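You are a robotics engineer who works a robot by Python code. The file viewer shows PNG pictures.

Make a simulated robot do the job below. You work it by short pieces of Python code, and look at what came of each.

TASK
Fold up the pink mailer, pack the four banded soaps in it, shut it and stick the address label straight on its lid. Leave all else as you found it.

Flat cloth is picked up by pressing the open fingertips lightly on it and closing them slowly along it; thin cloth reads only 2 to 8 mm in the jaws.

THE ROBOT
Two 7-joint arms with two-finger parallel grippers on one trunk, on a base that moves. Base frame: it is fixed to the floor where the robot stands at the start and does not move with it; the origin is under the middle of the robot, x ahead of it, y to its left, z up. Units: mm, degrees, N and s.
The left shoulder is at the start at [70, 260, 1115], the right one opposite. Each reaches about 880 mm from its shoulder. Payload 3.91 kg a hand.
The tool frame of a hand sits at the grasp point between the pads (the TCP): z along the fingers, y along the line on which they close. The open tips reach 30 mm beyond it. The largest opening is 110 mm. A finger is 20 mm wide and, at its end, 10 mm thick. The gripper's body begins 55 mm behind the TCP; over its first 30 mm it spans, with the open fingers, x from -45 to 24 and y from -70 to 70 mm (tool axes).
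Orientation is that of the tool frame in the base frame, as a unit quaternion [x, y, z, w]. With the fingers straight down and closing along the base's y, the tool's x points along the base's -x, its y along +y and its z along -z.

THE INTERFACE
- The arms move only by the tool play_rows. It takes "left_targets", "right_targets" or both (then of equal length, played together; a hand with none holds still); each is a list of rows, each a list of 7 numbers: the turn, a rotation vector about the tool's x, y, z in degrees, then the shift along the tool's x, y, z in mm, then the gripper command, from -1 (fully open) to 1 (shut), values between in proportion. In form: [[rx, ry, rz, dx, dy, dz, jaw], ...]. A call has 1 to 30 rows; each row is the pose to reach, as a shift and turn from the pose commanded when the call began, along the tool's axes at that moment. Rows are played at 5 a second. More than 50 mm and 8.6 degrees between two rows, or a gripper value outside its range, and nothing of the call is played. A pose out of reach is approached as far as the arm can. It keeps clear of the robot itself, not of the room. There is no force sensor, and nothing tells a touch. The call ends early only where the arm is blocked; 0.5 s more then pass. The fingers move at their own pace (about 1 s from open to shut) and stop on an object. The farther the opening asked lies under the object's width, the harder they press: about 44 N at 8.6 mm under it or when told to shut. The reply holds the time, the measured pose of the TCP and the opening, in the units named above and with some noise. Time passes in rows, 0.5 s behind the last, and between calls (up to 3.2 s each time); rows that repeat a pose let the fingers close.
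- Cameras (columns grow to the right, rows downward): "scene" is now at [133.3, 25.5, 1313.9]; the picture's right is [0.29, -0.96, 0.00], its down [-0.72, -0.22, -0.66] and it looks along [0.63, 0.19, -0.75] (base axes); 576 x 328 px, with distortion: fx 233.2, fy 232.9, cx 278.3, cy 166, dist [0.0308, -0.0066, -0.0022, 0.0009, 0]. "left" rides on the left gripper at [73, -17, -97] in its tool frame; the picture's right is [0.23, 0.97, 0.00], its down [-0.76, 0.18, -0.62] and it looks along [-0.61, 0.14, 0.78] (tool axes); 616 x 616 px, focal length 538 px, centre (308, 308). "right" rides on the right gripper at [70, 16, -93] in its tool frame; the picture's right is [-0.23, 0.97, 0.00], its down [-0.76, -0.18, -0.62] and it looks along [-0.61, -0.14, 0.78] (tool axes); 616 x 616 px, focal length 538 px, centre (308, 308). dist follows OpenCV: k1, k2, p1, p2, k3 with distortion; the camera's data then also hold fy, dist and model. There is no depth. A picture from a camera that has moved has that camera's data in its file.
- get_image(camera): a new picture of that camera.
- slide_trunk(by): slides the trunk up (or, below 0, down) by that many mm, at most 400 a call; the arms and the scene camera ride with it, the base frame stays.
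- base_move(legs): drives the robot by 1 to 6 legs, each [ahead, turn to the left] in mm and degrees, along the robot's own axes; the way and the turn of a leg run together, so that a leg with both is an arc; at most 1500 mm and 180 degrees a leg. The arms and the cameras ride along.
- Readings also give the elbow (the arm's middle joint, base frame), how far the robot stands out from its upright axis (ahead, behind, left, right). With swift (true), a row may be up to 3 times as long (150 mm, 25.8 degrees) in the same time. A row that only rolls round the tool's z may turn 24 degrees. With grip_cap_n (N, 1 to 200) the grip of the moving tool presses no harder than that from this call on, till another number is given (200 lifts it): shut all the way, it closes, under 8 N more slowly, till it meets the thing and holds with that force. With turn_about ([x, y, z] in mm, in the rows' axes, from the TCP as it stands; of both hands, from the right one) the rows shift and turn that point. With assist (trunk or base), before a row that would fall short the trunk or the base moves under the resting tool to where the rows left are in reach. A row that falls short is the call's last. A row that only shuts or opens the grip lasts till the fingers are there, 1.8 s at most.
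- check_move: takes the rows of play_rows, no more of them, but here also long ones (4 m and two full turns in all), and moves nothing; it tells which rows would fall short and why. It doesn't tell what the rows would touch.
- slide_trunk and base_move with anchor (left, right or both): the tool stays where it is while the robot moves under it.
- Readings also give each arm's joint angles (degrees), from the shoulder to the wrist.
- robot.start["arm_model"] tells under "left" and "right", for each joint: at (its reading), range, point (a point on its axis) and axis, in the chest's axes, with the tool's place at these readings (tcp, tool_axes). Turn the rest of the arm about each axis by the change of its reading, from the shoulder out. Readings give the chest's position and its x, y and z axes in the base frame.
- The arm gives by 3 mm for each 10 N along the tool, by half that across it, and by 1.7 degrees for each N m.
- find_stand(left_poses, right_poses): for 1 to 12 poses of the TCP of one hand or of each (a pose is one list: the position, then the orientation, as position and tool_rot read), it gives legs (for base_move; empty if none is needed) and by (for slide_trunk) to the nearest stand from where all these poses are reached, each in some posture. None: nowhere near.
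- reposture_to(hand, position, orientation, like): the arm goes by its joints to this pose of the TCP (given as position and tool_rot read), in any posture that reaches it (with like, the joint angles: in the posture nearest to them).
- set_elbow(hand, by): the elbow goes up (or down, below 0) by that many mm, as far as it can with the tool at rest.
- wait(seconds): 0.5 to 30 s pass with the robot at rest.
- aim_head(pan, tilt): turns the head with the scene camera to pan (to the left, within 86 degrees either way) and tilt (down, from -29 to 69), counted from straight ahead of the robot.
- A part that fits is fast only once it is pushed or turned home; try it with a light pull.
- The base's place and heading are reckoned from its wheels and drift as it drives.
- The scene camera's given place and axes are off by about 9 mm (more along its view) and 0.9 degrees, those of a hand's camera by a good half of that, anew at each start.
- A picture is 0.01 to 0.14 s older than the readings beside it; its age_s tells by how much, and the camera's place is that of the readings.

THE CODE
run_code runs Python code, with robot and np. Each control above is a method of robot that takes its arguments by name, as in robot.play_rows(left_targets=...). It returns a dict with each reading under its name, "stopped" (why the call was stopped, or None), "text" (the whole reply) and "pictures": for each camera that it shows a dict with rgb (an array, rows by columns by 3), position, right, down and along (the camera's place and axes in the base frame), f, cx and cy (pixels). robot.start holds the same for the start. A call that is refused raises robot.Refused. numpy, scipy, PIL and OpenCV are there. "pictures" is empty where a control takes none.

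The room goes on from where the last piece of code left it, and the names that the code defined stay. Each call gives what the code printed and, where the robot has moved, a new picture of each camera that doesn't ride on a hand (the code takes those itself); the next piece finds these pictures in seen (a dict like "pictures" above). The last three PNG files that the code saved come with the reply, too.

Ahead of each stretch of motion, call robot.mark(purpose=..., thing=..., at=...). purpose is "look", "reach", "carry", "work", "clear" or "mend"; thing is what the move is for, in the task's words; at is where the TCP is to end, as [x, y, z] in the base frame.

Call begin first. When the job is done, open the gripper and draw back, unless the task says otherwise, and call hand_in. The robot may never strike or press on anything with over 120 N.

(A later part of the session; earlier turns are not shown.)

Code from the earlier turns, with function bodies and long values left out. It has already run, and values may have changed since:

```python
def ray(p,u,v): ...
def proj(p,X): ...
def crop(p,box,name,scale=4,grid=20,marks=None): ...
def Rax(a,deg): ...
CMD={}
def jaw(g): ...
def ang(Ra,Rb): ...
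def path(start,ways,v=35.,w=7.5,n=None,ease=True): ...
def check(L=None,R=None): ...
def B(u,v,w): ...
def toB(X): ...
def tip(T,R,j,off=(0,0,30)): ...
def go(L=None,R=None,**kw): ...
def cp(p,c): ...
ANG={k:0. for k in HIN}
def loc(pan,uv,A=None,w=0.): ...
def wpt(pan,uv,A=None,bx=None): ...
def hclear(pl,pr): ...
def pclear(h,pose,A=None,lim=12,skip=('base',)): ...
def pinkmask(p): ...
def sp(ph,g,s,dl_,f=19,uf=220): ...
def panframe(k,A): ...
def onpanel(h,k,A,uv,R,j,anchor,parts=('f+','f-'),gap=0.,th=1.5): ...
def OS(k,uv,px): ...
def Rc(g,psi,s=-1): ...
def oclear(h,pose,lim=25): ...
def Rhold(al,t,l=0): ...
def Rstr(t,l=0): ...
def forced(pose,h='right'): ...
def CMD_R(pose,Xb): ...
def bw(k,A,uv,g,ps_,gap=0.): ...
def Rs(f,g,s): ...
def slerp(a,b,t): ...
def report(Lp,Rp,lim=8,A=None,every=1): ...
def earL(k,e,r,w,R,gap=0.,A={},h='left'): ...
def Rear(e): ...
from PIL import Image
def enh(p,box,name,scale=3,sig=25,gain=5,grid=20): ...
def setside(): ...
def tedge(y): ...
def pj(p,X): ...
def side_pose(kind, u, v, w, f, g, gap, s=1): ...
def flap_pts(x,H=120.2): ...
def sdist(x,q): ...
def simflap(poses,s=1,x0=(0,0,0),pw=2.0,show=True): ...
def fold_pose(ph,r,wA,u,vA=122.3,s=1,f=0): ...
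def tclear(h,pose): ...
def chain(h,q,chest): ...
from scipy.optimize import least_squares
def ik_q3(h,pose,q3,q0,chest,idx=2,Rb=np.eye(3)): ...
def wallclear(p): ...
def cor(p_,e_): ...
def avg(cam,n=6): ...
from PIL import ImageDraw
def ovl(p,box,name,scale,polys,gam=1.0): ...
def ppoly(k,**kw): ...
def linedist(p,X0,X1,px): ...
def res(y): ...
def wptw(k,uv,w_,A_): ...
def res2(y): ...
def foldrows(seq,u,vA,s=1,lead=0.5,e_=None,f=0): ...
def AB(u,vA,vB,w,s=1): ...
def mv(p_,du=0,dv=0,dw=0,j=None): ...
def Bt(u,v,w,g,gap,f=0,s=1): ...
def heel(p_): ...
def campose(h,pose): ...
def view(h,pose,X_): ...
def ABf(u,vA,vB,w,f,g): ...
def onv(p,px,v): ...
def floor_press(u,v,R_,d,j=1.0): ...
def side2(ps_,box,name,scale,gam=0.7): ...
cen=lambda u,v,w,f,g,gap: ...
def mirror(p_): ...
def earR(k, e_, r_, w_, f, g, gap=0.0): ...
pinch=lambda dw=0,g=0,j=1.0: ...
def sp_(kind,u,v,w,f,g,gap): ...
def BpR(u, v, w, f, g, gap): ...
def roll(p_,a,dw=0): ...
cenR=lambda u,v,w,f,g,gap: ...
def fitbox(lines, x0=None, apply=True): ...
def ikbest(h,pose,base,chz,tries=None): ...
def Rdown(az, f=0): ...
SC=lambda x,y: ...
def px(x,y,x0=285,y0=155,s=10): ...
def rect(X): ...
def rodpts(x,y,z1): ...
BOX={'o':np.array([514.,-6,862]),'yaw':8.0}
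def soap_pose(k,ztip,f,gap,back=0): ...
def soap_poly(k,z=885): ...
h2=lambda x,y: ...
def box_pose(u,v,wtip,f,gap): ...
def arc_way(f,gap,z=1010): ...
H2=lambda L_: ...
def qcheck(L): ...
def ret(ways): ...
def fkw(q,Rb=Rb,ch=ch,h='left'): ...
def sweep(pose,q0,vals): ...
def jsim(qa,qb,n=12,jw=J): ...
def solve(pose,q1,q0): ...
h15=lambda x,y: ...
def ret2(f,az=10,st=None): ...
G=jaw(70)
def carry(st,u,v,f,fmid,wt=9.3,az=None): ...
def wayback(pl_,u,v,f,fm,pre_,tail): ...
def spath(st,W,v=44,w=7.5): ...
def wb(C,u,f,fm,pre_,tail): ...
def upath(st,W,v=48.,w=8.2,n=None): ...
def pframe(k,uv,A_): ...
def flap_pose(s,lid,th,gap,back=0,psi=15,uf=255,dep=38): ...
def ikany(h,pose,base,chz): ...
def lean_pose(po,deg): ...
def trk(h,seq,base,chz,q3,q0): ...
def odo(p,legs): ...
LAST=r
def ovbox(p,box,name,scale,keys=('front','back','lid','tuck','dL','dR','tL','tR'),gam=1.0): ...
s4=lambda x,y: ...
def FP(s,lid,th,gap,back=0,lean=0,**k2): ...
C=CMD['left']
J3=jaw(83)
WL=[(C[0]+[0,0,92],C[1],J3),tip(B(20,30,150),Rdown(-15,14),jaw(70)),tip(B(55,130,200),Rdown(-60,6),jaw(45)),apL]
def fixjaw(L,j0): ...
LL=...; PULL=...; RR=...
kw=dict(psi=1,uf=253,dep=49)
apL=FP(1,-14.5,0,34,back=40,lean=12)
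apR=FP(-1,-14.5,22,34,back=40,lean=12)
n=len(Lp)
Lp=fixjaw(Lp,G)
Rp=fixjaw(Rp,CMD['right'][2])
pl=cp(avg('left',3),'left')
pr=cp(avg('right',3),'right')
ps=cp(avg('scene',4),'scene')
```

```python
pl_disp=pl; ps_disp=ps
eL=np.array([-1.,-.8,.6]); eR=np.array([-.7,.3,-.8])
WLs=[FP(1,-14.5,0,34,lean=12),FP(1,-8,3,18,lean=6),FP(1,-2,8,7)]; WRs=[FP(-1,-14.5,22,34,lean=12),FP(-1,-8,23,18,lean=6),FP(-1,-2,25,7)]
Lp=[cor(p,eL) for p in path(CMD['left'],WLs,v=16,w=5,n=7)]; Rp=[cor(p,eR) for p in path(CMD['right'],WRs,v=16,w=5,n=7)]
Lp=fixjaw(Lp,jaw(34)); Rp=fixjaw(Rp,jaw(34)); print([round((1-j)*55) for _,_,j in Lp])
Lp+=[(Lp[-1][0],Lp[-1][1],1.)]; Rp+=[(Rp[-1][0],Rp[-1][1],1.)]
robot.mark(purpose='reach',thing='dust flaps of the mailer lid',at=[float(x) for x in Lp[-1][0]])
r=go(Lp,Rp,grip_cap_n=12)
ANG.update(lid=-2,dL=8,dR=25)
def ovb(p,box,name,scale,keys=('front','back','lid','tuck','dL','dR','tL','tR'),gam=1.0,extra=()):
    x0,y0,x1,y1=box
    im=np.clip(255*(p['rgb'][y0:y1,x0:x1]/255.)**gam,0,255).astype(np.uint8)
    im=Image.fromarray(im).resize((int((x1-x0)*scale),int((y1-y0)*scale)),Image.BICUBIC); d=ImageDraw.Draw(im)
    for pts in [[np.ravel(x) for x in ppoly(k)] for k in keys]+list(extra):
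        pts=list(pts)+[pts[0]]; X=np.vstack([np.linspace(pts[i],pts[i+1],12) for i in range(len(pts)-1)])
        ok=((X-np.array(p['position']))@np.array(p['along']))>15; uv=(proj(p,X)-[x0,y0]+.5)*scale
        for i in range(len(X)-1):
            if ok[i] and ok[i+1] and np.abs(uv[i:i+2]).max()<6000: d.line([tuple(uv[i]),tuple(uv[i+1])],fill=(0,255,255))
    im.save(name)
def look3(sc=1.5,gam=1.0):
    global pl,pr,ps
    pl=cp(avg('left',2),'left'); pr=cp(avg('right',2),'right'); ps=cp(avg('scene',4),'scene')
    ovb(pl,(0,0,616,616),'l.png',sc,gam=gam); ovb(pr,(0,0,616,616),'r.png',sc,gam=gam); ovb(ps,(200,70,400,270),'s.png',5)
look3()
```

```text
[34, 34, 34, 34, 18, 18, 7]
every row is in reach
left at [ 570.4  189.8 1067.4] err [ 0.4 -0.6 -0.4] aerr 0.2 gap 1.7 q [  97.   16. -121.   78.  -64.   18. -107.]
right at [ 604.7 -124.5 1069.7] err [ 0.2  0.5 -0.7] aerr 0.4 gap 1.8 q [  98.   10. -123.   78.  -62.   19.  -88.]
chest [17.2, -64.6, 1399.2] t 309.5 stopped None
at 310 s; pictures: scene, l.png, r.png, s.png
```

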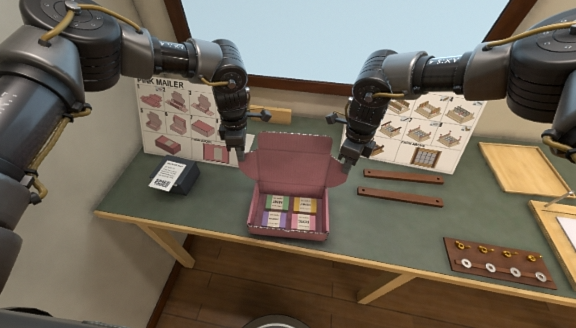

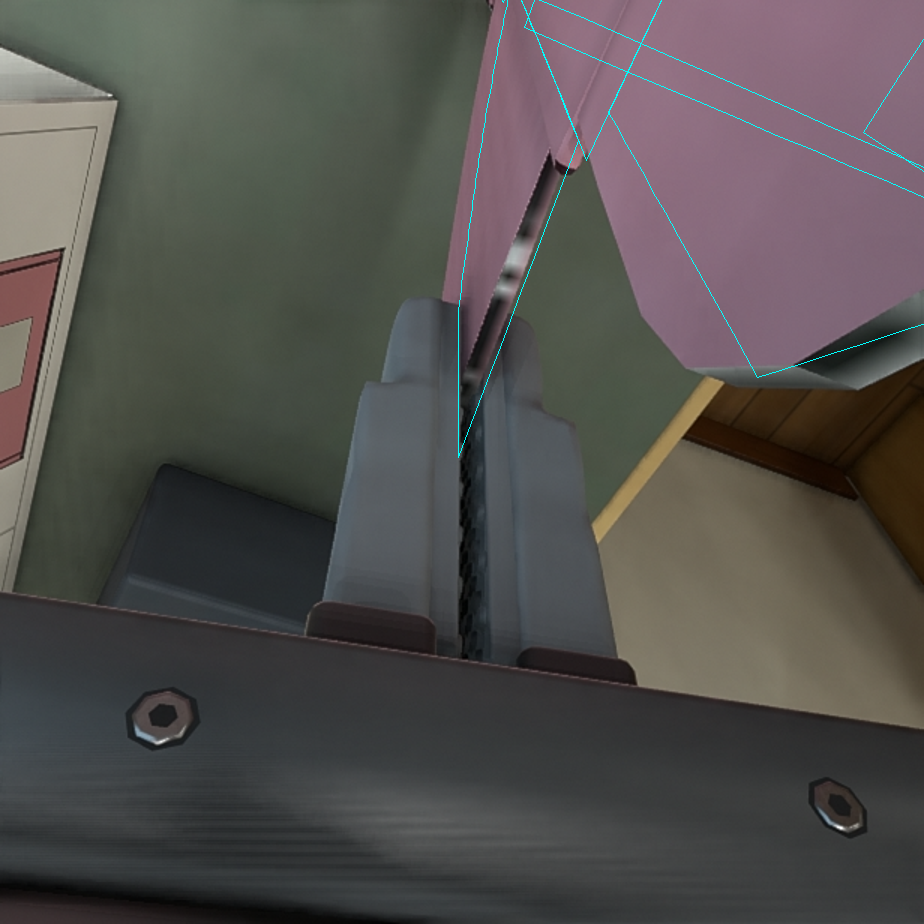

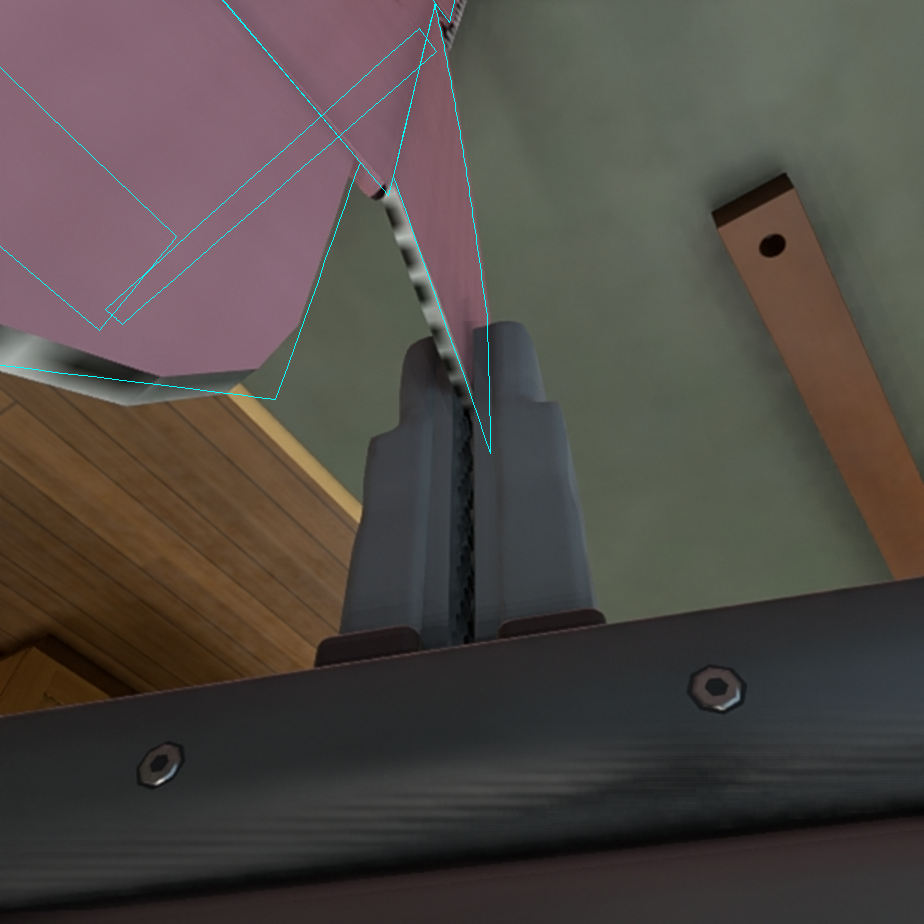

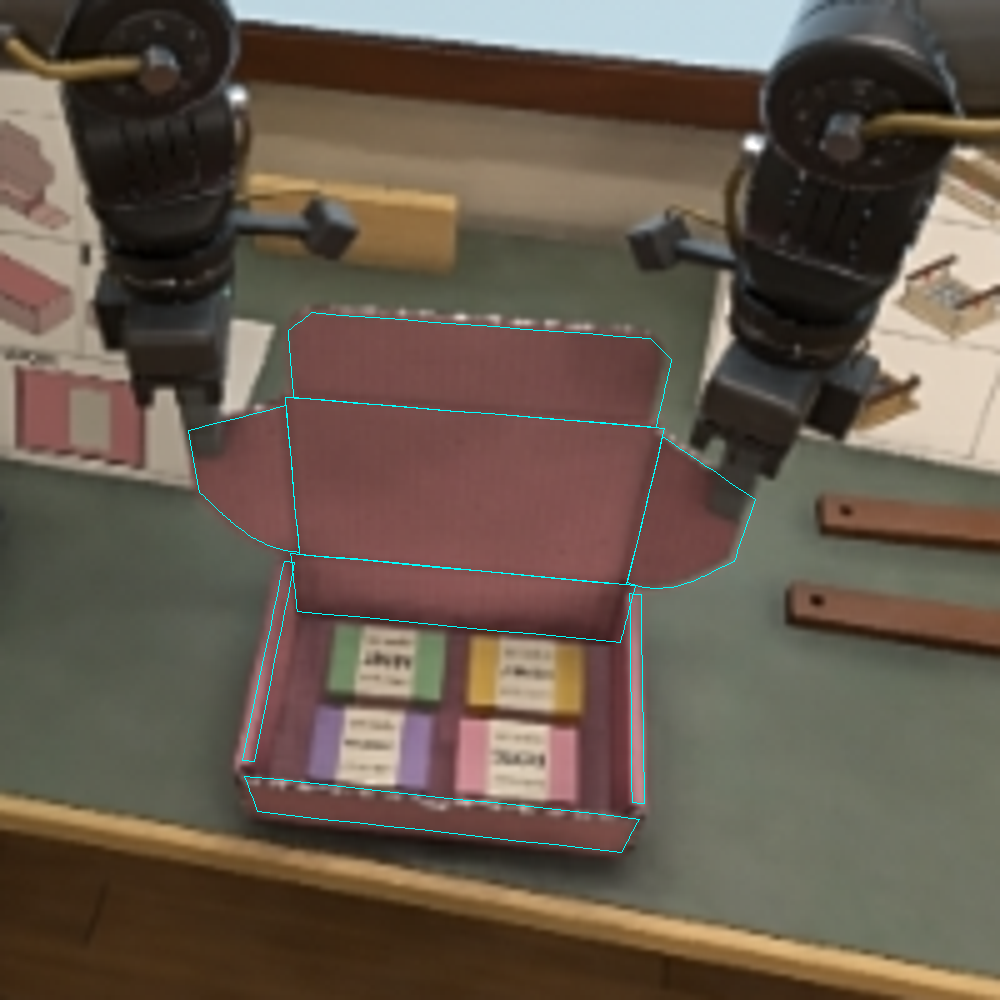

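```python
ts=np.linspace(0,1,41)
from scipy.interpolate import PchipInterpolator as PC
f_l=PC([0,.3,.62,1],[-2,5,19,45]); f_t=PC([0,.62,1],[0,1,1]); f_p=PC([0,.75,1],[1,1,-4])
DL=[cor(FP(1,float(f_l(t)),8+89*float(f_t(t)),0,psi=float(f_p(t))),eL) for t in ts[1:]]; DR=[cor(FP(-1,float(f_l(t)),25+72*float(f_t(t)),0,psi=float(f_p(t))),eR) for t in ts[1:]]
n=21; tt=np.arange(1,n+1)/n; a=1.6/n; vv=1/(1-a); tt=np.where(tt<a,vv*tt*tt/(2*a),np.where(tt>1-a,1-vv*(1-tt)**2/(2*a),vv*(tt-a/2)))
f_t=PC([0,.1,.5,.66,1],[0,.17,.85,1,1]); f_l=PC([0,.3,.66,1],[-2,5,19,45])
Lp=[cor(FP(1,float(f_l(t)),8+89*float(f_t(t)),0,psi=float(f_p(t))),eL) for t in tt]; Rp=[cor(FP(-1,float(f_l(t)),25+72*float(f_t(t)),0,psi=float(f_p(t))),eR) for t in tt]
A=[CMD['left']]+Lp; print([round(ang(A[i][1],A[i+1][1]),1) for i in range(n)])
robot.mark(purpose='work',thing='mailer lid and dust flaps',at=[float(x) for x in Lp[-1][0]])
r=go(Lp,Rp)
ANG.update(lid=45,dL=97,dR=97); look3(); print(LAST['left_elbow'],LAST['right_elbow'])
```

```text
[np.float64(2.5), np.float64(7.0), np.float64(7.9), np.float64(8.3), np.float64(8.6), np.float64(8.7), np.float64(8.6), np.float64(8.2), np.float64(7.6), np.float64(6.7), np.float64(6.0), np.float64(6.1), np.float64(4.7), np.float64(2.8), np.float64(3.1), np.float64(3.4), np.float64(3.2), np.float64(3.1), np.float64(3.2), np.float64(3.0), np.float64(1.1)]
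every row is in reach
Traceback (most recent call last):
  File "code211", line 10, in <module>
    r=go(Lp,Rp)
  File "code11", line 6, in go
    return play(L,R,**kw)
  File "code6", line 42, in play
    r=robot.play_rows(**a,**kw);LAST=r
Refused: row 6 steps farther than a row can; nothing moved
at 310 s; pictures: scene
```

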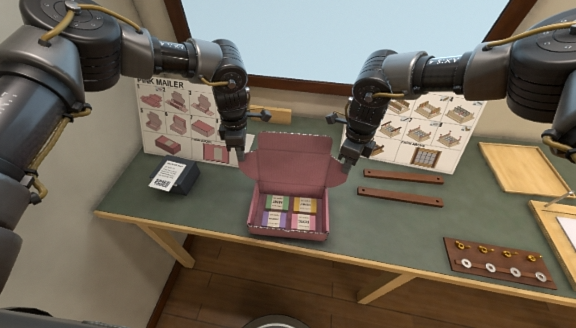

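```python
n=22; tt=np.arange(1,n+1)/n; a=1.6/n; vv=1/(1-a); tt=np.where(tt<a,vv*tt*tt/(2*a),np.where(tt>1-a,1-vv*(1-tt)**2/(2*a),vv*(tt-a/2)))
Lp=[cor(FP(1,float(f_l(t)),8+89*float(f_t(t)),0,psi=float(f_p(t))),eL) for t in tt]; Rp=[cor(FP(-1,float(f_l(t)),25+72*float(f_t(t)),0,psi=float(f_p(t))),eR) for t in tt]
robot.mark(purpose='work',thing='mailer lid and dust flaps',at=[float(x) for x in Lp[-1][0]])
r=go(Lp,Rp)
ANG.update(lid=45,dL=97,dR=97); look3(); print(LAST['left_elbow'],LAST['right_elbow'])
```

```text
every row is in reach
left at [ 447.7  115.3 1003.7] err [-0.6 -0.7  2.5] aerr 0.7 gap 2.3 q [  89.   -4. -137.  121.  -78.  -55.   55.]
right at [ 479.8  -92.1 1004. ] err [-0.6  1.   1.4] aerr 0.6 gap 2.3 q [  88.   -5. -133.  118.  -77.  -54.   47.]
chest [17.2, -63.6, 1397.7] t 314.3 stopped None
[433.9, 200.4, 1365.4] [486.1, -212.5, 1362.2]
at 314 s; pictures: scene, l.png, r.png, s.png
```

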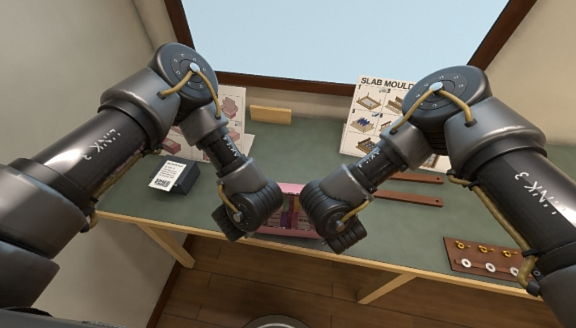

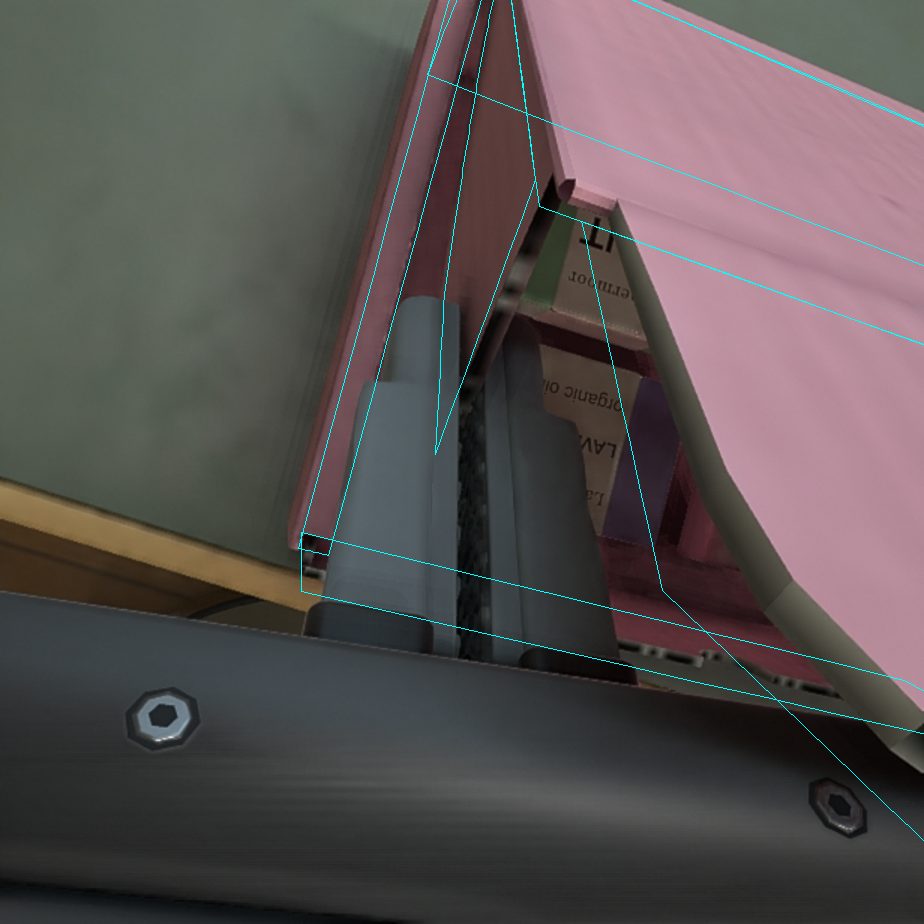

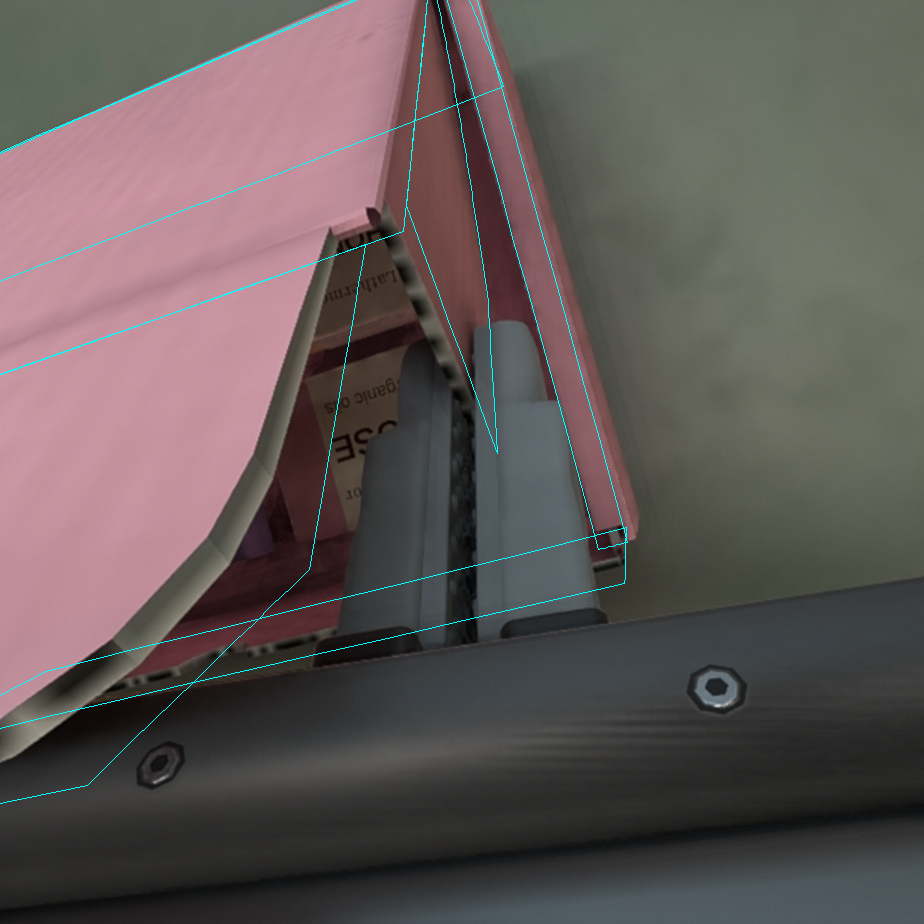

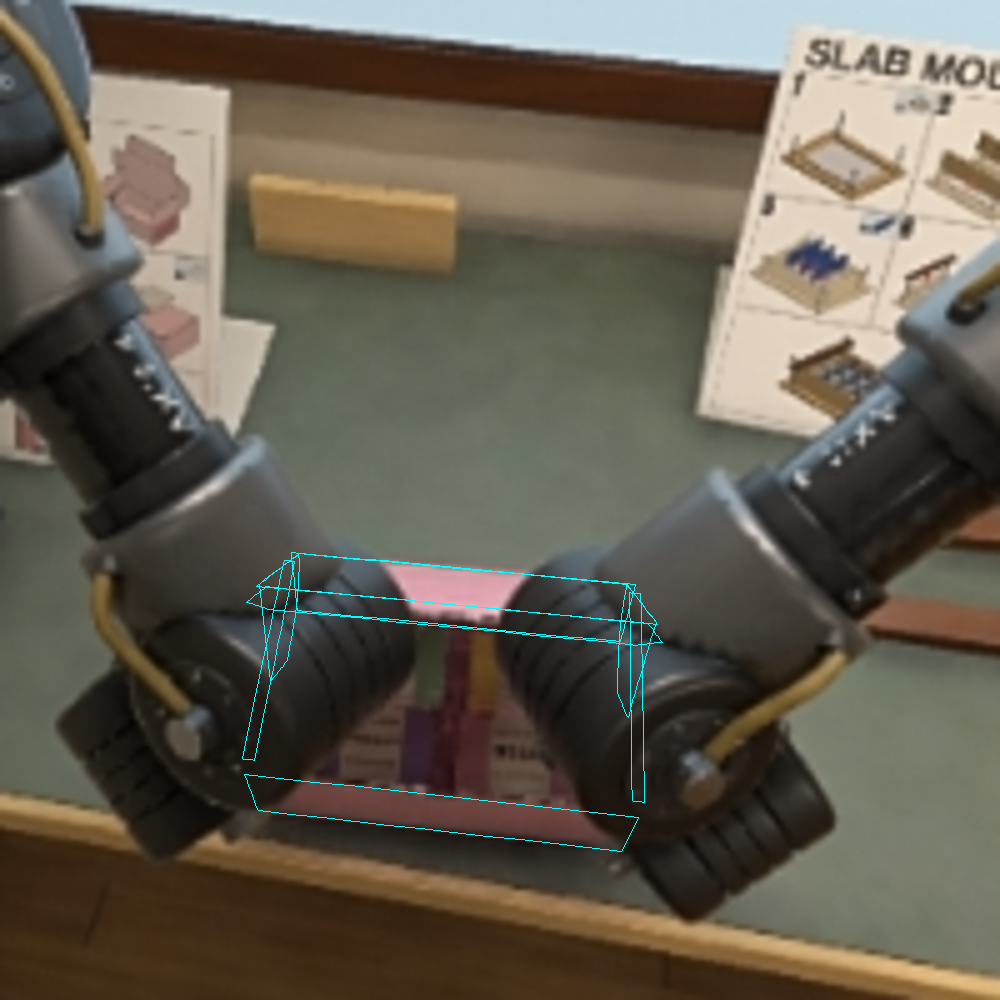

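```python
def fitang(obs,names,extra=0,show=True,prior=None):
    x0=[ANG[n] if n in ANG else {'x':BOX['o'][0],'y':BOX['o'][1],'yaw':BOX['yaw'],'z':BOX['o'][2]}[n] for n in names]
    def mk(y):
        A_=dict(ANG); bx={'o':BOX['o'].copy(),'yaw':BOX['yaw']}
        for n,v in zip(names,y):
            if n in A_: A_[n]=v
            elif n=='yaw': bx['yaw']=v
            else: bx['o']['xyz'.index(n)]=v
        return A_,bx
    def W(k,uv,A_,bx):
        return bx['o']+Rax([0,0,1],bx['yaw'])@(np.array(uv,float) if k=='box' else np.ravel(loc(k,uv[:2],A_,uv[2] if len(uv)>2 else 0.)))
    def f_(y):
        A_,bx=mk(y); out=[]
        for p,k,G_,q in obs:
            if np.ndim(G_)==1: out+=list(np.array(pj(p,W(k,G_,A_,bx)))-q)
            else: out+=[linedist(p,W(k,G_[0],A_,bx),W(k,G_[1],A_,bx),x) for x in q]
        if prior: out+=[(v-a)*prior.get(n,0) for n,v,a in zip(names,y,x0)]
        return out
    s_=least_squares(f_,x0)
    if show: print(dict(zip(names,np.round(s_.x,1))),np.round(s_.fun,1))
    return mk(s_.x)
H15=lambda L_:[h15(*q) for q in L_]
obs=[(pl,'lid',(292,106,-.9),h15(617,202)),(pr,'lid',(292,-106,-.9),h15(331,227)),
(pl,'lid',((146,100,-.9),(146,-100,-.9)),H15([(665,0),(922,110)])),(pr,'lid',((146,100,-.9),(146,-100,-.9)),H15([(2,147),(335,0)])),
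(pl,'tuck',((300,106,-.9),(340,106,-.9)),H15([(727,470)])),(pr,'tuck',((300,-106,-.9),(340,-106,-.9)),H15([(256,458)])),
(pl,'box',(-75,123,69.4),h15(290,538)),(pr,'box',(-75,-123,69.4),h15(636,537)),
(pl,'box',((-70,123,69.4),(70,123,69.4)),H15([(437,2)])),(pr,'box',((-70,-123,69.4),(70,-123,69.4)),H15([(483,2)]))]
fitang(obs,['x','y','yaw','back','lid','tuck'])
for nm,p,q in(('L',pl,(617,202)),('R',pr,(331,227))):
    o,d=ray(p,*h15(*q)); print(nm,toB(o).round(1),[toB(o+d*t).round(1) for t in(80,95,110)])
print(toB(np.ravel(wpt('lid',(292,106)))))
crop(pl,(250,0,450,200),'l.png',5); crop(pr,(180,0,380,200),'r.png',5)
```

```text
{'x': np.float64(512.5), 'y': np.float64(19.0), 'yaw': np.float64(8.9), 'back': np.float64(89.6), 'lid': np.float64(41.4), 'tuck': np.float64(-4.8)} [-14.8  -7.1  13.6  -6.6  -5.8  -6.5  -0.2  -1.7   0.7   0.9  -2.    1.3   0.7  -2.3   1.4  -3.9]
L [-48.9 130.5 261.2] [array([-19.8, 106.9, 190.5]), array([-14.3, 102.5, 177.3]), array([ -8.8,  98.1, 164. ])]
R [ -48.9 -132.2  270.7] [array([ -22.3, -109.2,  198.9]), array([ -17.3, -104.9,  185.4]), array([ -12.3, -100.5,  171.9])]
[-17.8 106.  177.7]
at 314 s; pictures: l.png, r.png
```

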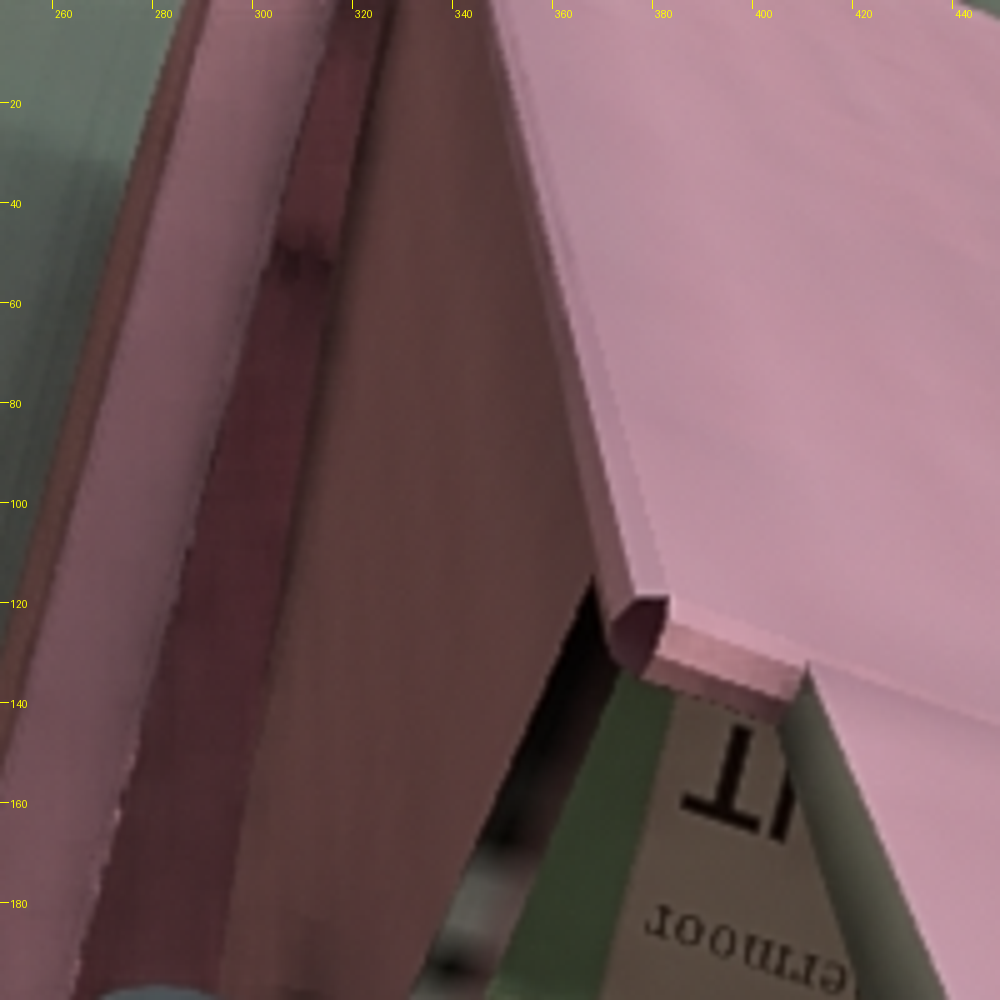

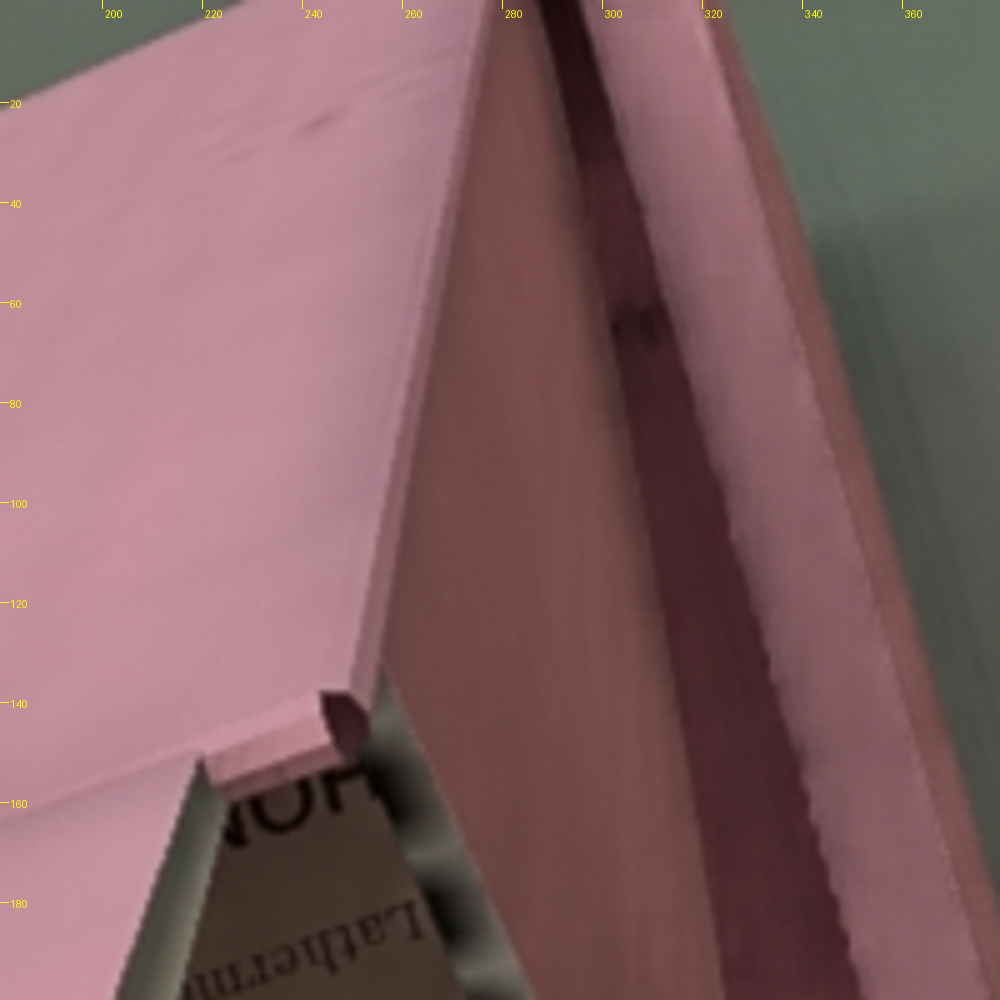

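```python
ANG.update(lid=43.8,tuck=0,dL=93,dR=93)
def AA(al,th): return {'lid':180-ANG['back']-al,'tuck':th}
def tuck_pose(al,th,f=15,g=12,v=-40,gap=16,r0=58,off=0.,s=-1):
    A_=dict(ANG); A_.update(AA(al,th)); R=Rs(f,g,s)
    rear=th<=al+f; r_=r0 if rear else r0-18
    X=wptw('tuck',(292+r_,v),-1.2-off,A_)
    # lowest finger is the outer one when leaning outward
    return tip(X,R,jaw(gap),off=(-9 if rear else 9,s*(gap/2+3),29.5))
print(Rs(15,12,-1).round(2))
CR=CMD['right']; JR=jaw(16)
w1=(CR[0]-CR[1][:,2]*24,CR[1],JR)
T1=toB(w1[0]+30*w1[1][:,2]); print(T1)
w2=tip(B(T1[0]+2,-150,T1[2]+32),Rs(28,6,-1),JR)
w3=tip(B(-38,-148,225),Rs(18,10,-1),JR)
w4=tuck_pose(49,0,off=14,v=-95); w5=tuck_pose(49,0,off=5)
print(toB(w5[0]+30*w5[1][:,2]))
Rp=[(CR[0],CR[1],JR)]+upath((CR[0],CR[1],JR),[w1,w2,w3,w4,w5],v=30)
for i,p in enumerate(Rp): print(i,toB(p[0]+30*p[1][:,2]).round(),pclear('right',p,lim=10),hclear(CMD['left'],p))
F1=[tuck_pose(49,th) for th in(8,18,26)]
r=check(None,Rp+F1)
```

```text
[[ 0.9  0.2  0.2]
 [ 0.1 -1.   0.2]
 [ 0.3 -0.2 -0.9]]
[ -42.  -105.6  135.9]
[-39.9 -50.7 226.9]
0 [ -27. -105.  117.] {'f+/dR': 4.4, 'body/tuck': 6.7} (62.7, 'body', 'body')
1 [ -34. -105.  123.] {'f+/dR': 3.8} (62.1, 'body', 'body')
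2 [ -43. -112.  143.] {'f-/dR': 6.8, 'body/tuck': 9.7} (72.1, 'body', 'body')
3 [ -42. -136.  155.] {} (105.1, 'body', 'body')
4 [ -39. -150.  175.] {} (130.7, 'body', 'body')
5 [ -38. -149.  203.] {} (136.7, 'body', 'body')
6 [ -38. -143.  228.] {} (141.4, 'body', 'body')
7 [ -34. -114.  232.] {} (117.5, 'body', 'body')
8 [-33. -85. 232.] {} (91.5, 'body', 'body')
9 [-38. -59. 229.] {'f+/tuck': 5.2, 'f-/tuck': 7.4} (68.8, 'body', 'body')
10 [-40. -51. 227.] {'f+/tuck': 2.2, 'f-/tuck': 4.2} (61.3, 'body', 'body')
every row is in reach
at 314 s; pictures: scene
```

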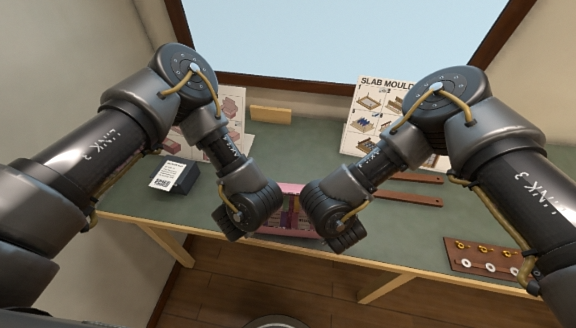

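```python
def tuck_pose(al,th,f=15,g=10,v=-52,gap=16,r0=58,off=0.,s=-1):
    A_=dict(ANG); A_.update(AA(al,th)); R=Rs(f,g,s)
    rear=th<=al+f; r_=r0 if rear else r0-18
    X=wptw('tuck',(292+r_,v),-1.2-off,A_)
    return tip(X,R,jaw(gap),off=(-9 if rear else 9,-s*(gap/2+3),29.5))
w4=tuck_pose(49.5,0,off=14,v=-105); w5=tuck_pose(49.5,0,off=5)
h_=(CR[0]-CR[1][:,2]*12,CR[1],JR)
Rp=[(CR[0],CR[1],JR),h_,w1]+path(w1,[w2,w3,w4,w5],v=28,n=9,ease=False)+[tuck_pose(49.5,th) for th in(4,13,21,26)]
for i,p in enumerate(Rp[:12]): print(i,toB(p[0]+30*p[1][:,2]).round(),pclear('right',p,lim=8))
print([hclear(CMD['left'],p)[0] for p in Rp[-4:]], pclear('left',CMD['left'],AA(49.5,26),lim=10))
robot.mark(purpose='work',thing='tuck flap of the mailer lid',at=[float(x) for x in Rp[-1][0]])
r=go(None,Rp)
ANG.update(AA(49.5,26)); look3()
```

```text
0 [ -27. -105.  117.] {'f+/dR': 4.4, 'body/tuck': 6.7}
1 [ -35. -106.  126.] {'f+/dR': 4.5}
2 [ -42. -106.  136.] {'f+/dR': 6.0}
3 [ -41. -133.  147.] {}
4 [ -40. -149.  162.] {}
5 [ -39. -150.  184.] {}
6 [ -37. -149.  213.] {}
7 [ -38. -146.  228.] {}
8 [ -35. -120.  235.] {}
9 [-32. -91. 238.] {}
10 [-34. -66. 237.] {}
11 [-40. -41. 232.] {'f+/tuck': 5.8, 'f-/tuck': 7.7}
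[51.4, 47.7, 44.1, 41.8] {'f+/dL': 1.9, 'f-/dL': 0.4, 'body/tuck': 1.2}
every row is in reach
left at [447.5 114.2 997.7] err [-0.8 -1.8 -3.5] aerr 2.3 gap 2.3 q [  88.   -5. -139.  121.  -79.  -57.   56.]
right at [ 450.   -37.1 1105.2] err [-0.2  0.6  6.5] aerr 0.7 gap 16.1 q [ 103.    6. -116.  122.  -59.  -20.   20.]
chest [18.3, -63.9, 1398.7] t 318.4 stopped None
at 318 s; pictures: scene, l.png, r.png, s.png
```

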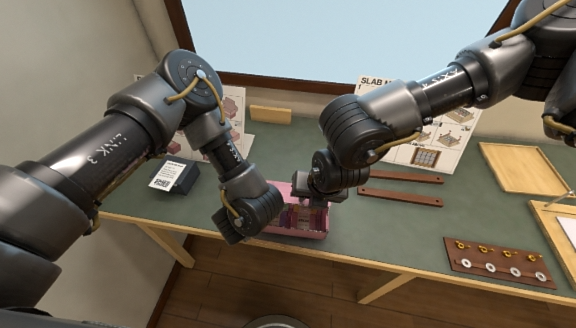

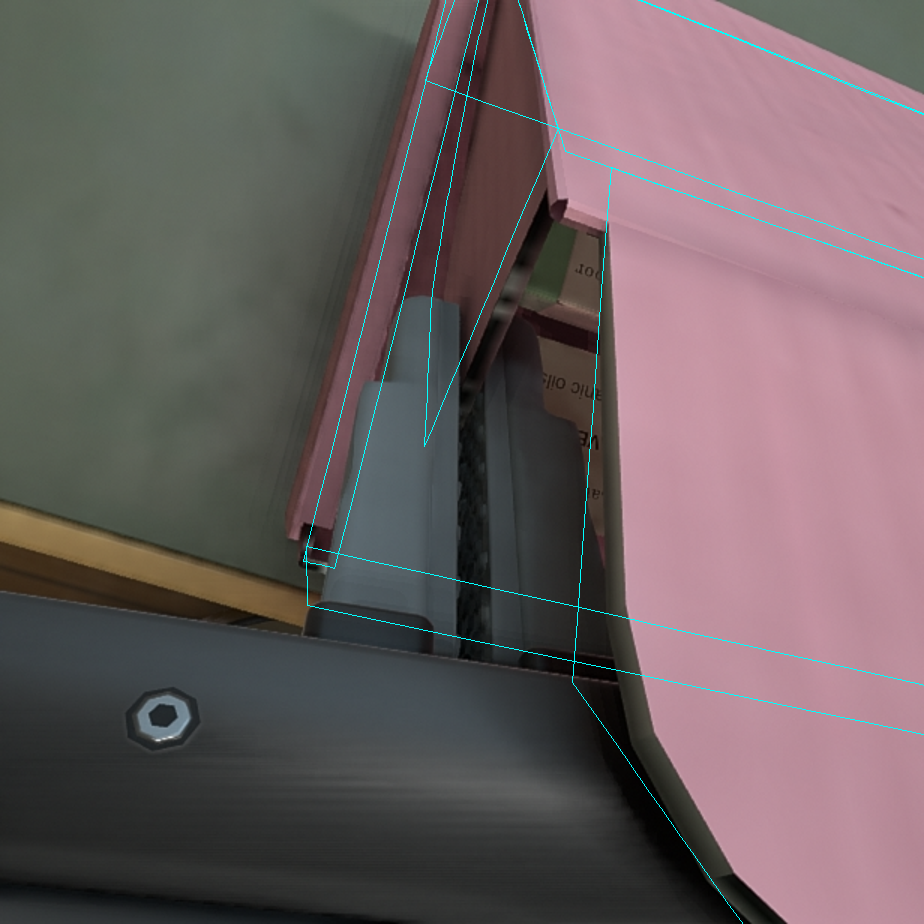

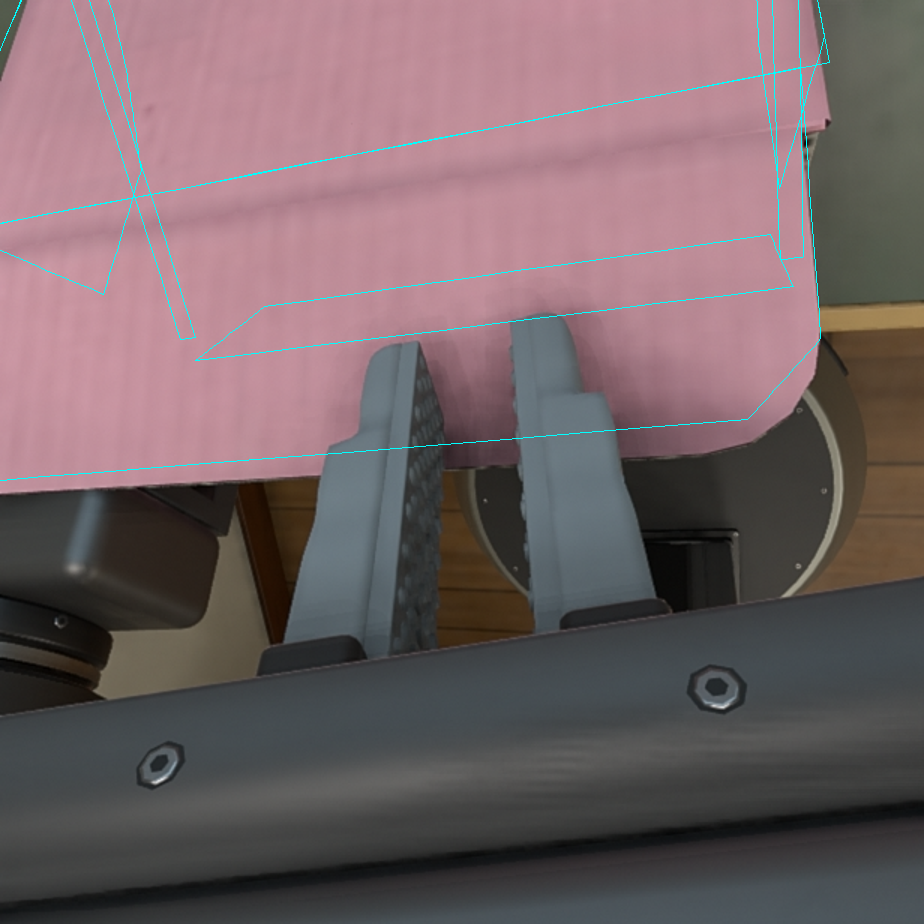

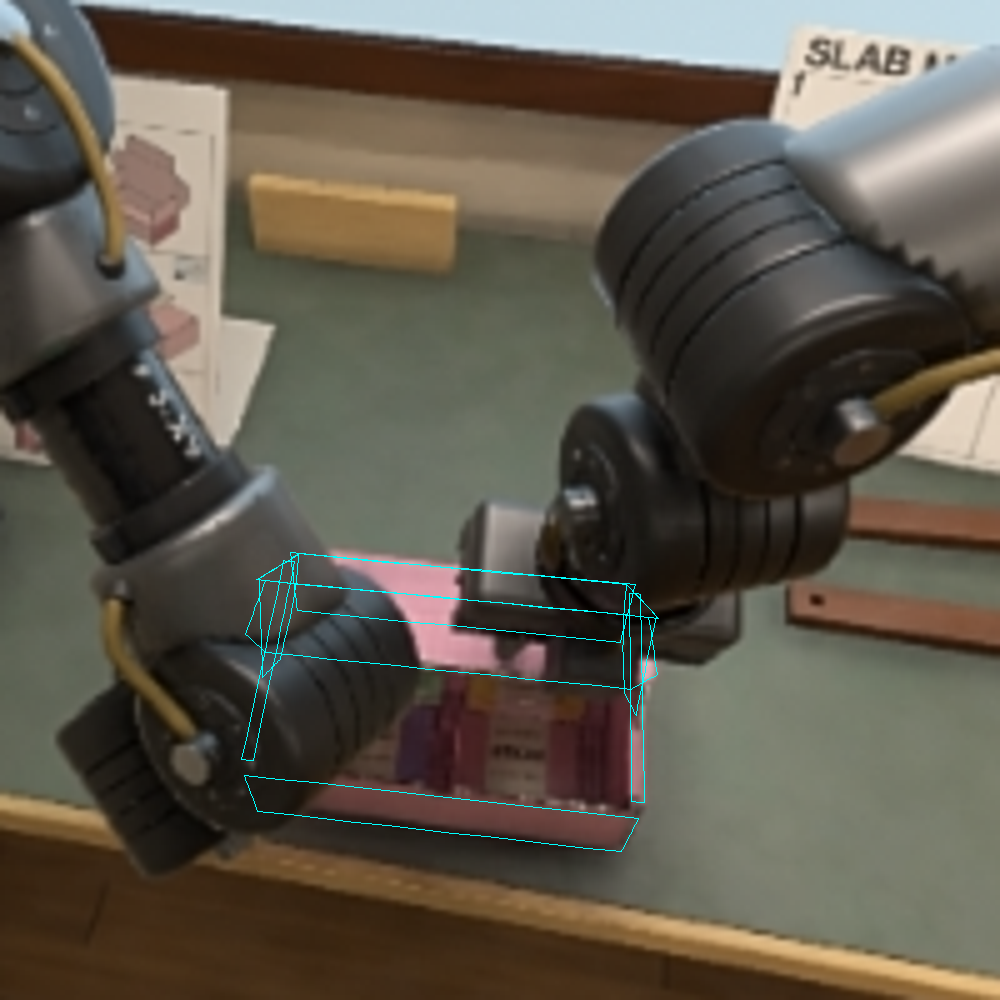

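```python
CL=CMD['left']; JL=jaw(16)
def lid_pose(al,off=0,uf=262,v=80,f=10,g=18,gap=16,s=1):
    A_=dict(ANG); A_.update(AA(al,0)); R=Rs(f,g,s); X=wptw('lid',(uf,v),-1.2-off,A_)
    return tip(X,R,jaw(gap),off=(-9 if al+f>0 else 9,-s*(gap/2+4),29.5))
print(Rs(10,18,1).round(2))
l1=(CL[0]-CL[1][:,2]*12+[0,0,-2],CL[1],JL); l2=(CL[0]-CL[1][:,2]*25+[0,0,-3],CL[1],JL)
T1=toB(l2[0]+30*l2[1][:,2])
l3=tip(B(T1[0]+5,152,T1[2]+15),Rs(28,8,1),JL); l4=tip(B(-10,150,180),Rs(15,15,1),JL); l5=lid_pose(46,off=14,v=90)
Lp=[(CL[0],CL[1],JL),l1,l2]+path(l2,[l3,l4,l5],v=26)
for i,p in enumerate(Lp): print(i,toB(p[0]+30*p[1][:,2]).round(),pclear('left',p,AA(46,26),lim=8),hclear(p,CMD['right']))
robot.mark(purpose='reach',thing='top of the mailer lid',at=[float(x) for x in Lp[-1][0]])
r=go(Lp)
ANG.update(AA(46,24)); look3()
```

```text
[[ 1.   0.1  0.2]
 [ 0.1 -0.9 -0.3]
 [ 0.2  0.3 -0.9]]
0 [-27. 106. 116.] {'f+/tuck': 1.6, 'f-/dL': 4.4, 'body/tuck': 0.7} (41.8, 'body', 'body')
1 [-34. 106. 123.] {'f+/tuck': 1.3, 'f-/dL': 4.5, 'body/tuck': 0.2} (37.3, 'body', 'body')
2 [-42. 106. 132.] {'f+/tuck': 1.2, 'f-/dL': 5.7} (33.8, 'body', 'body')
3 [-41. 115. 133.] {'f+/dL': 1.2, 'f+/tuck': 0.8} (45.1, 'body', 'body')
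4 [-38. 139. 138.] {} (75.1, 'body', 'body')
5 [-37. 152. 147.] {} (92.4, 'body', 'body')
6 [-27. 153. 166.] {} (95.7, 'body', 'body')
7 [-11. 150. 180.] {} (97.3, 'body', 'body')
8 [  1. 141. 180.] {} (90.4, 'body', 'body')
9 [ 11. 118. 177.] {} (71.4, 'body', 'body')
10 [ 17.  90. 171.] {} (48.3, 'body', 'body')
11 [ 19.  78. 168.] {} (40.6, 'body', 'body')
every row is in reach
left at [ 509.2  107.8 1058.5] err [-0.   0.7  0.5] aerr 0.6 gap 16.2 q [  91.   26. -113.  108.  -48.  -13.  -13.]
right at [ 447.9  -37.3 1099.2] err [-2.3  0.4  0.5] aerr 0.2 gap 16.2 q [ 102.    5. -116.  122.  -58.  -20.   19.]
chest [17.0, -63.0, 1402.8] t 321.5 stopped None
at 322 s; pictures: scene, l.png, r.png, s.png
```

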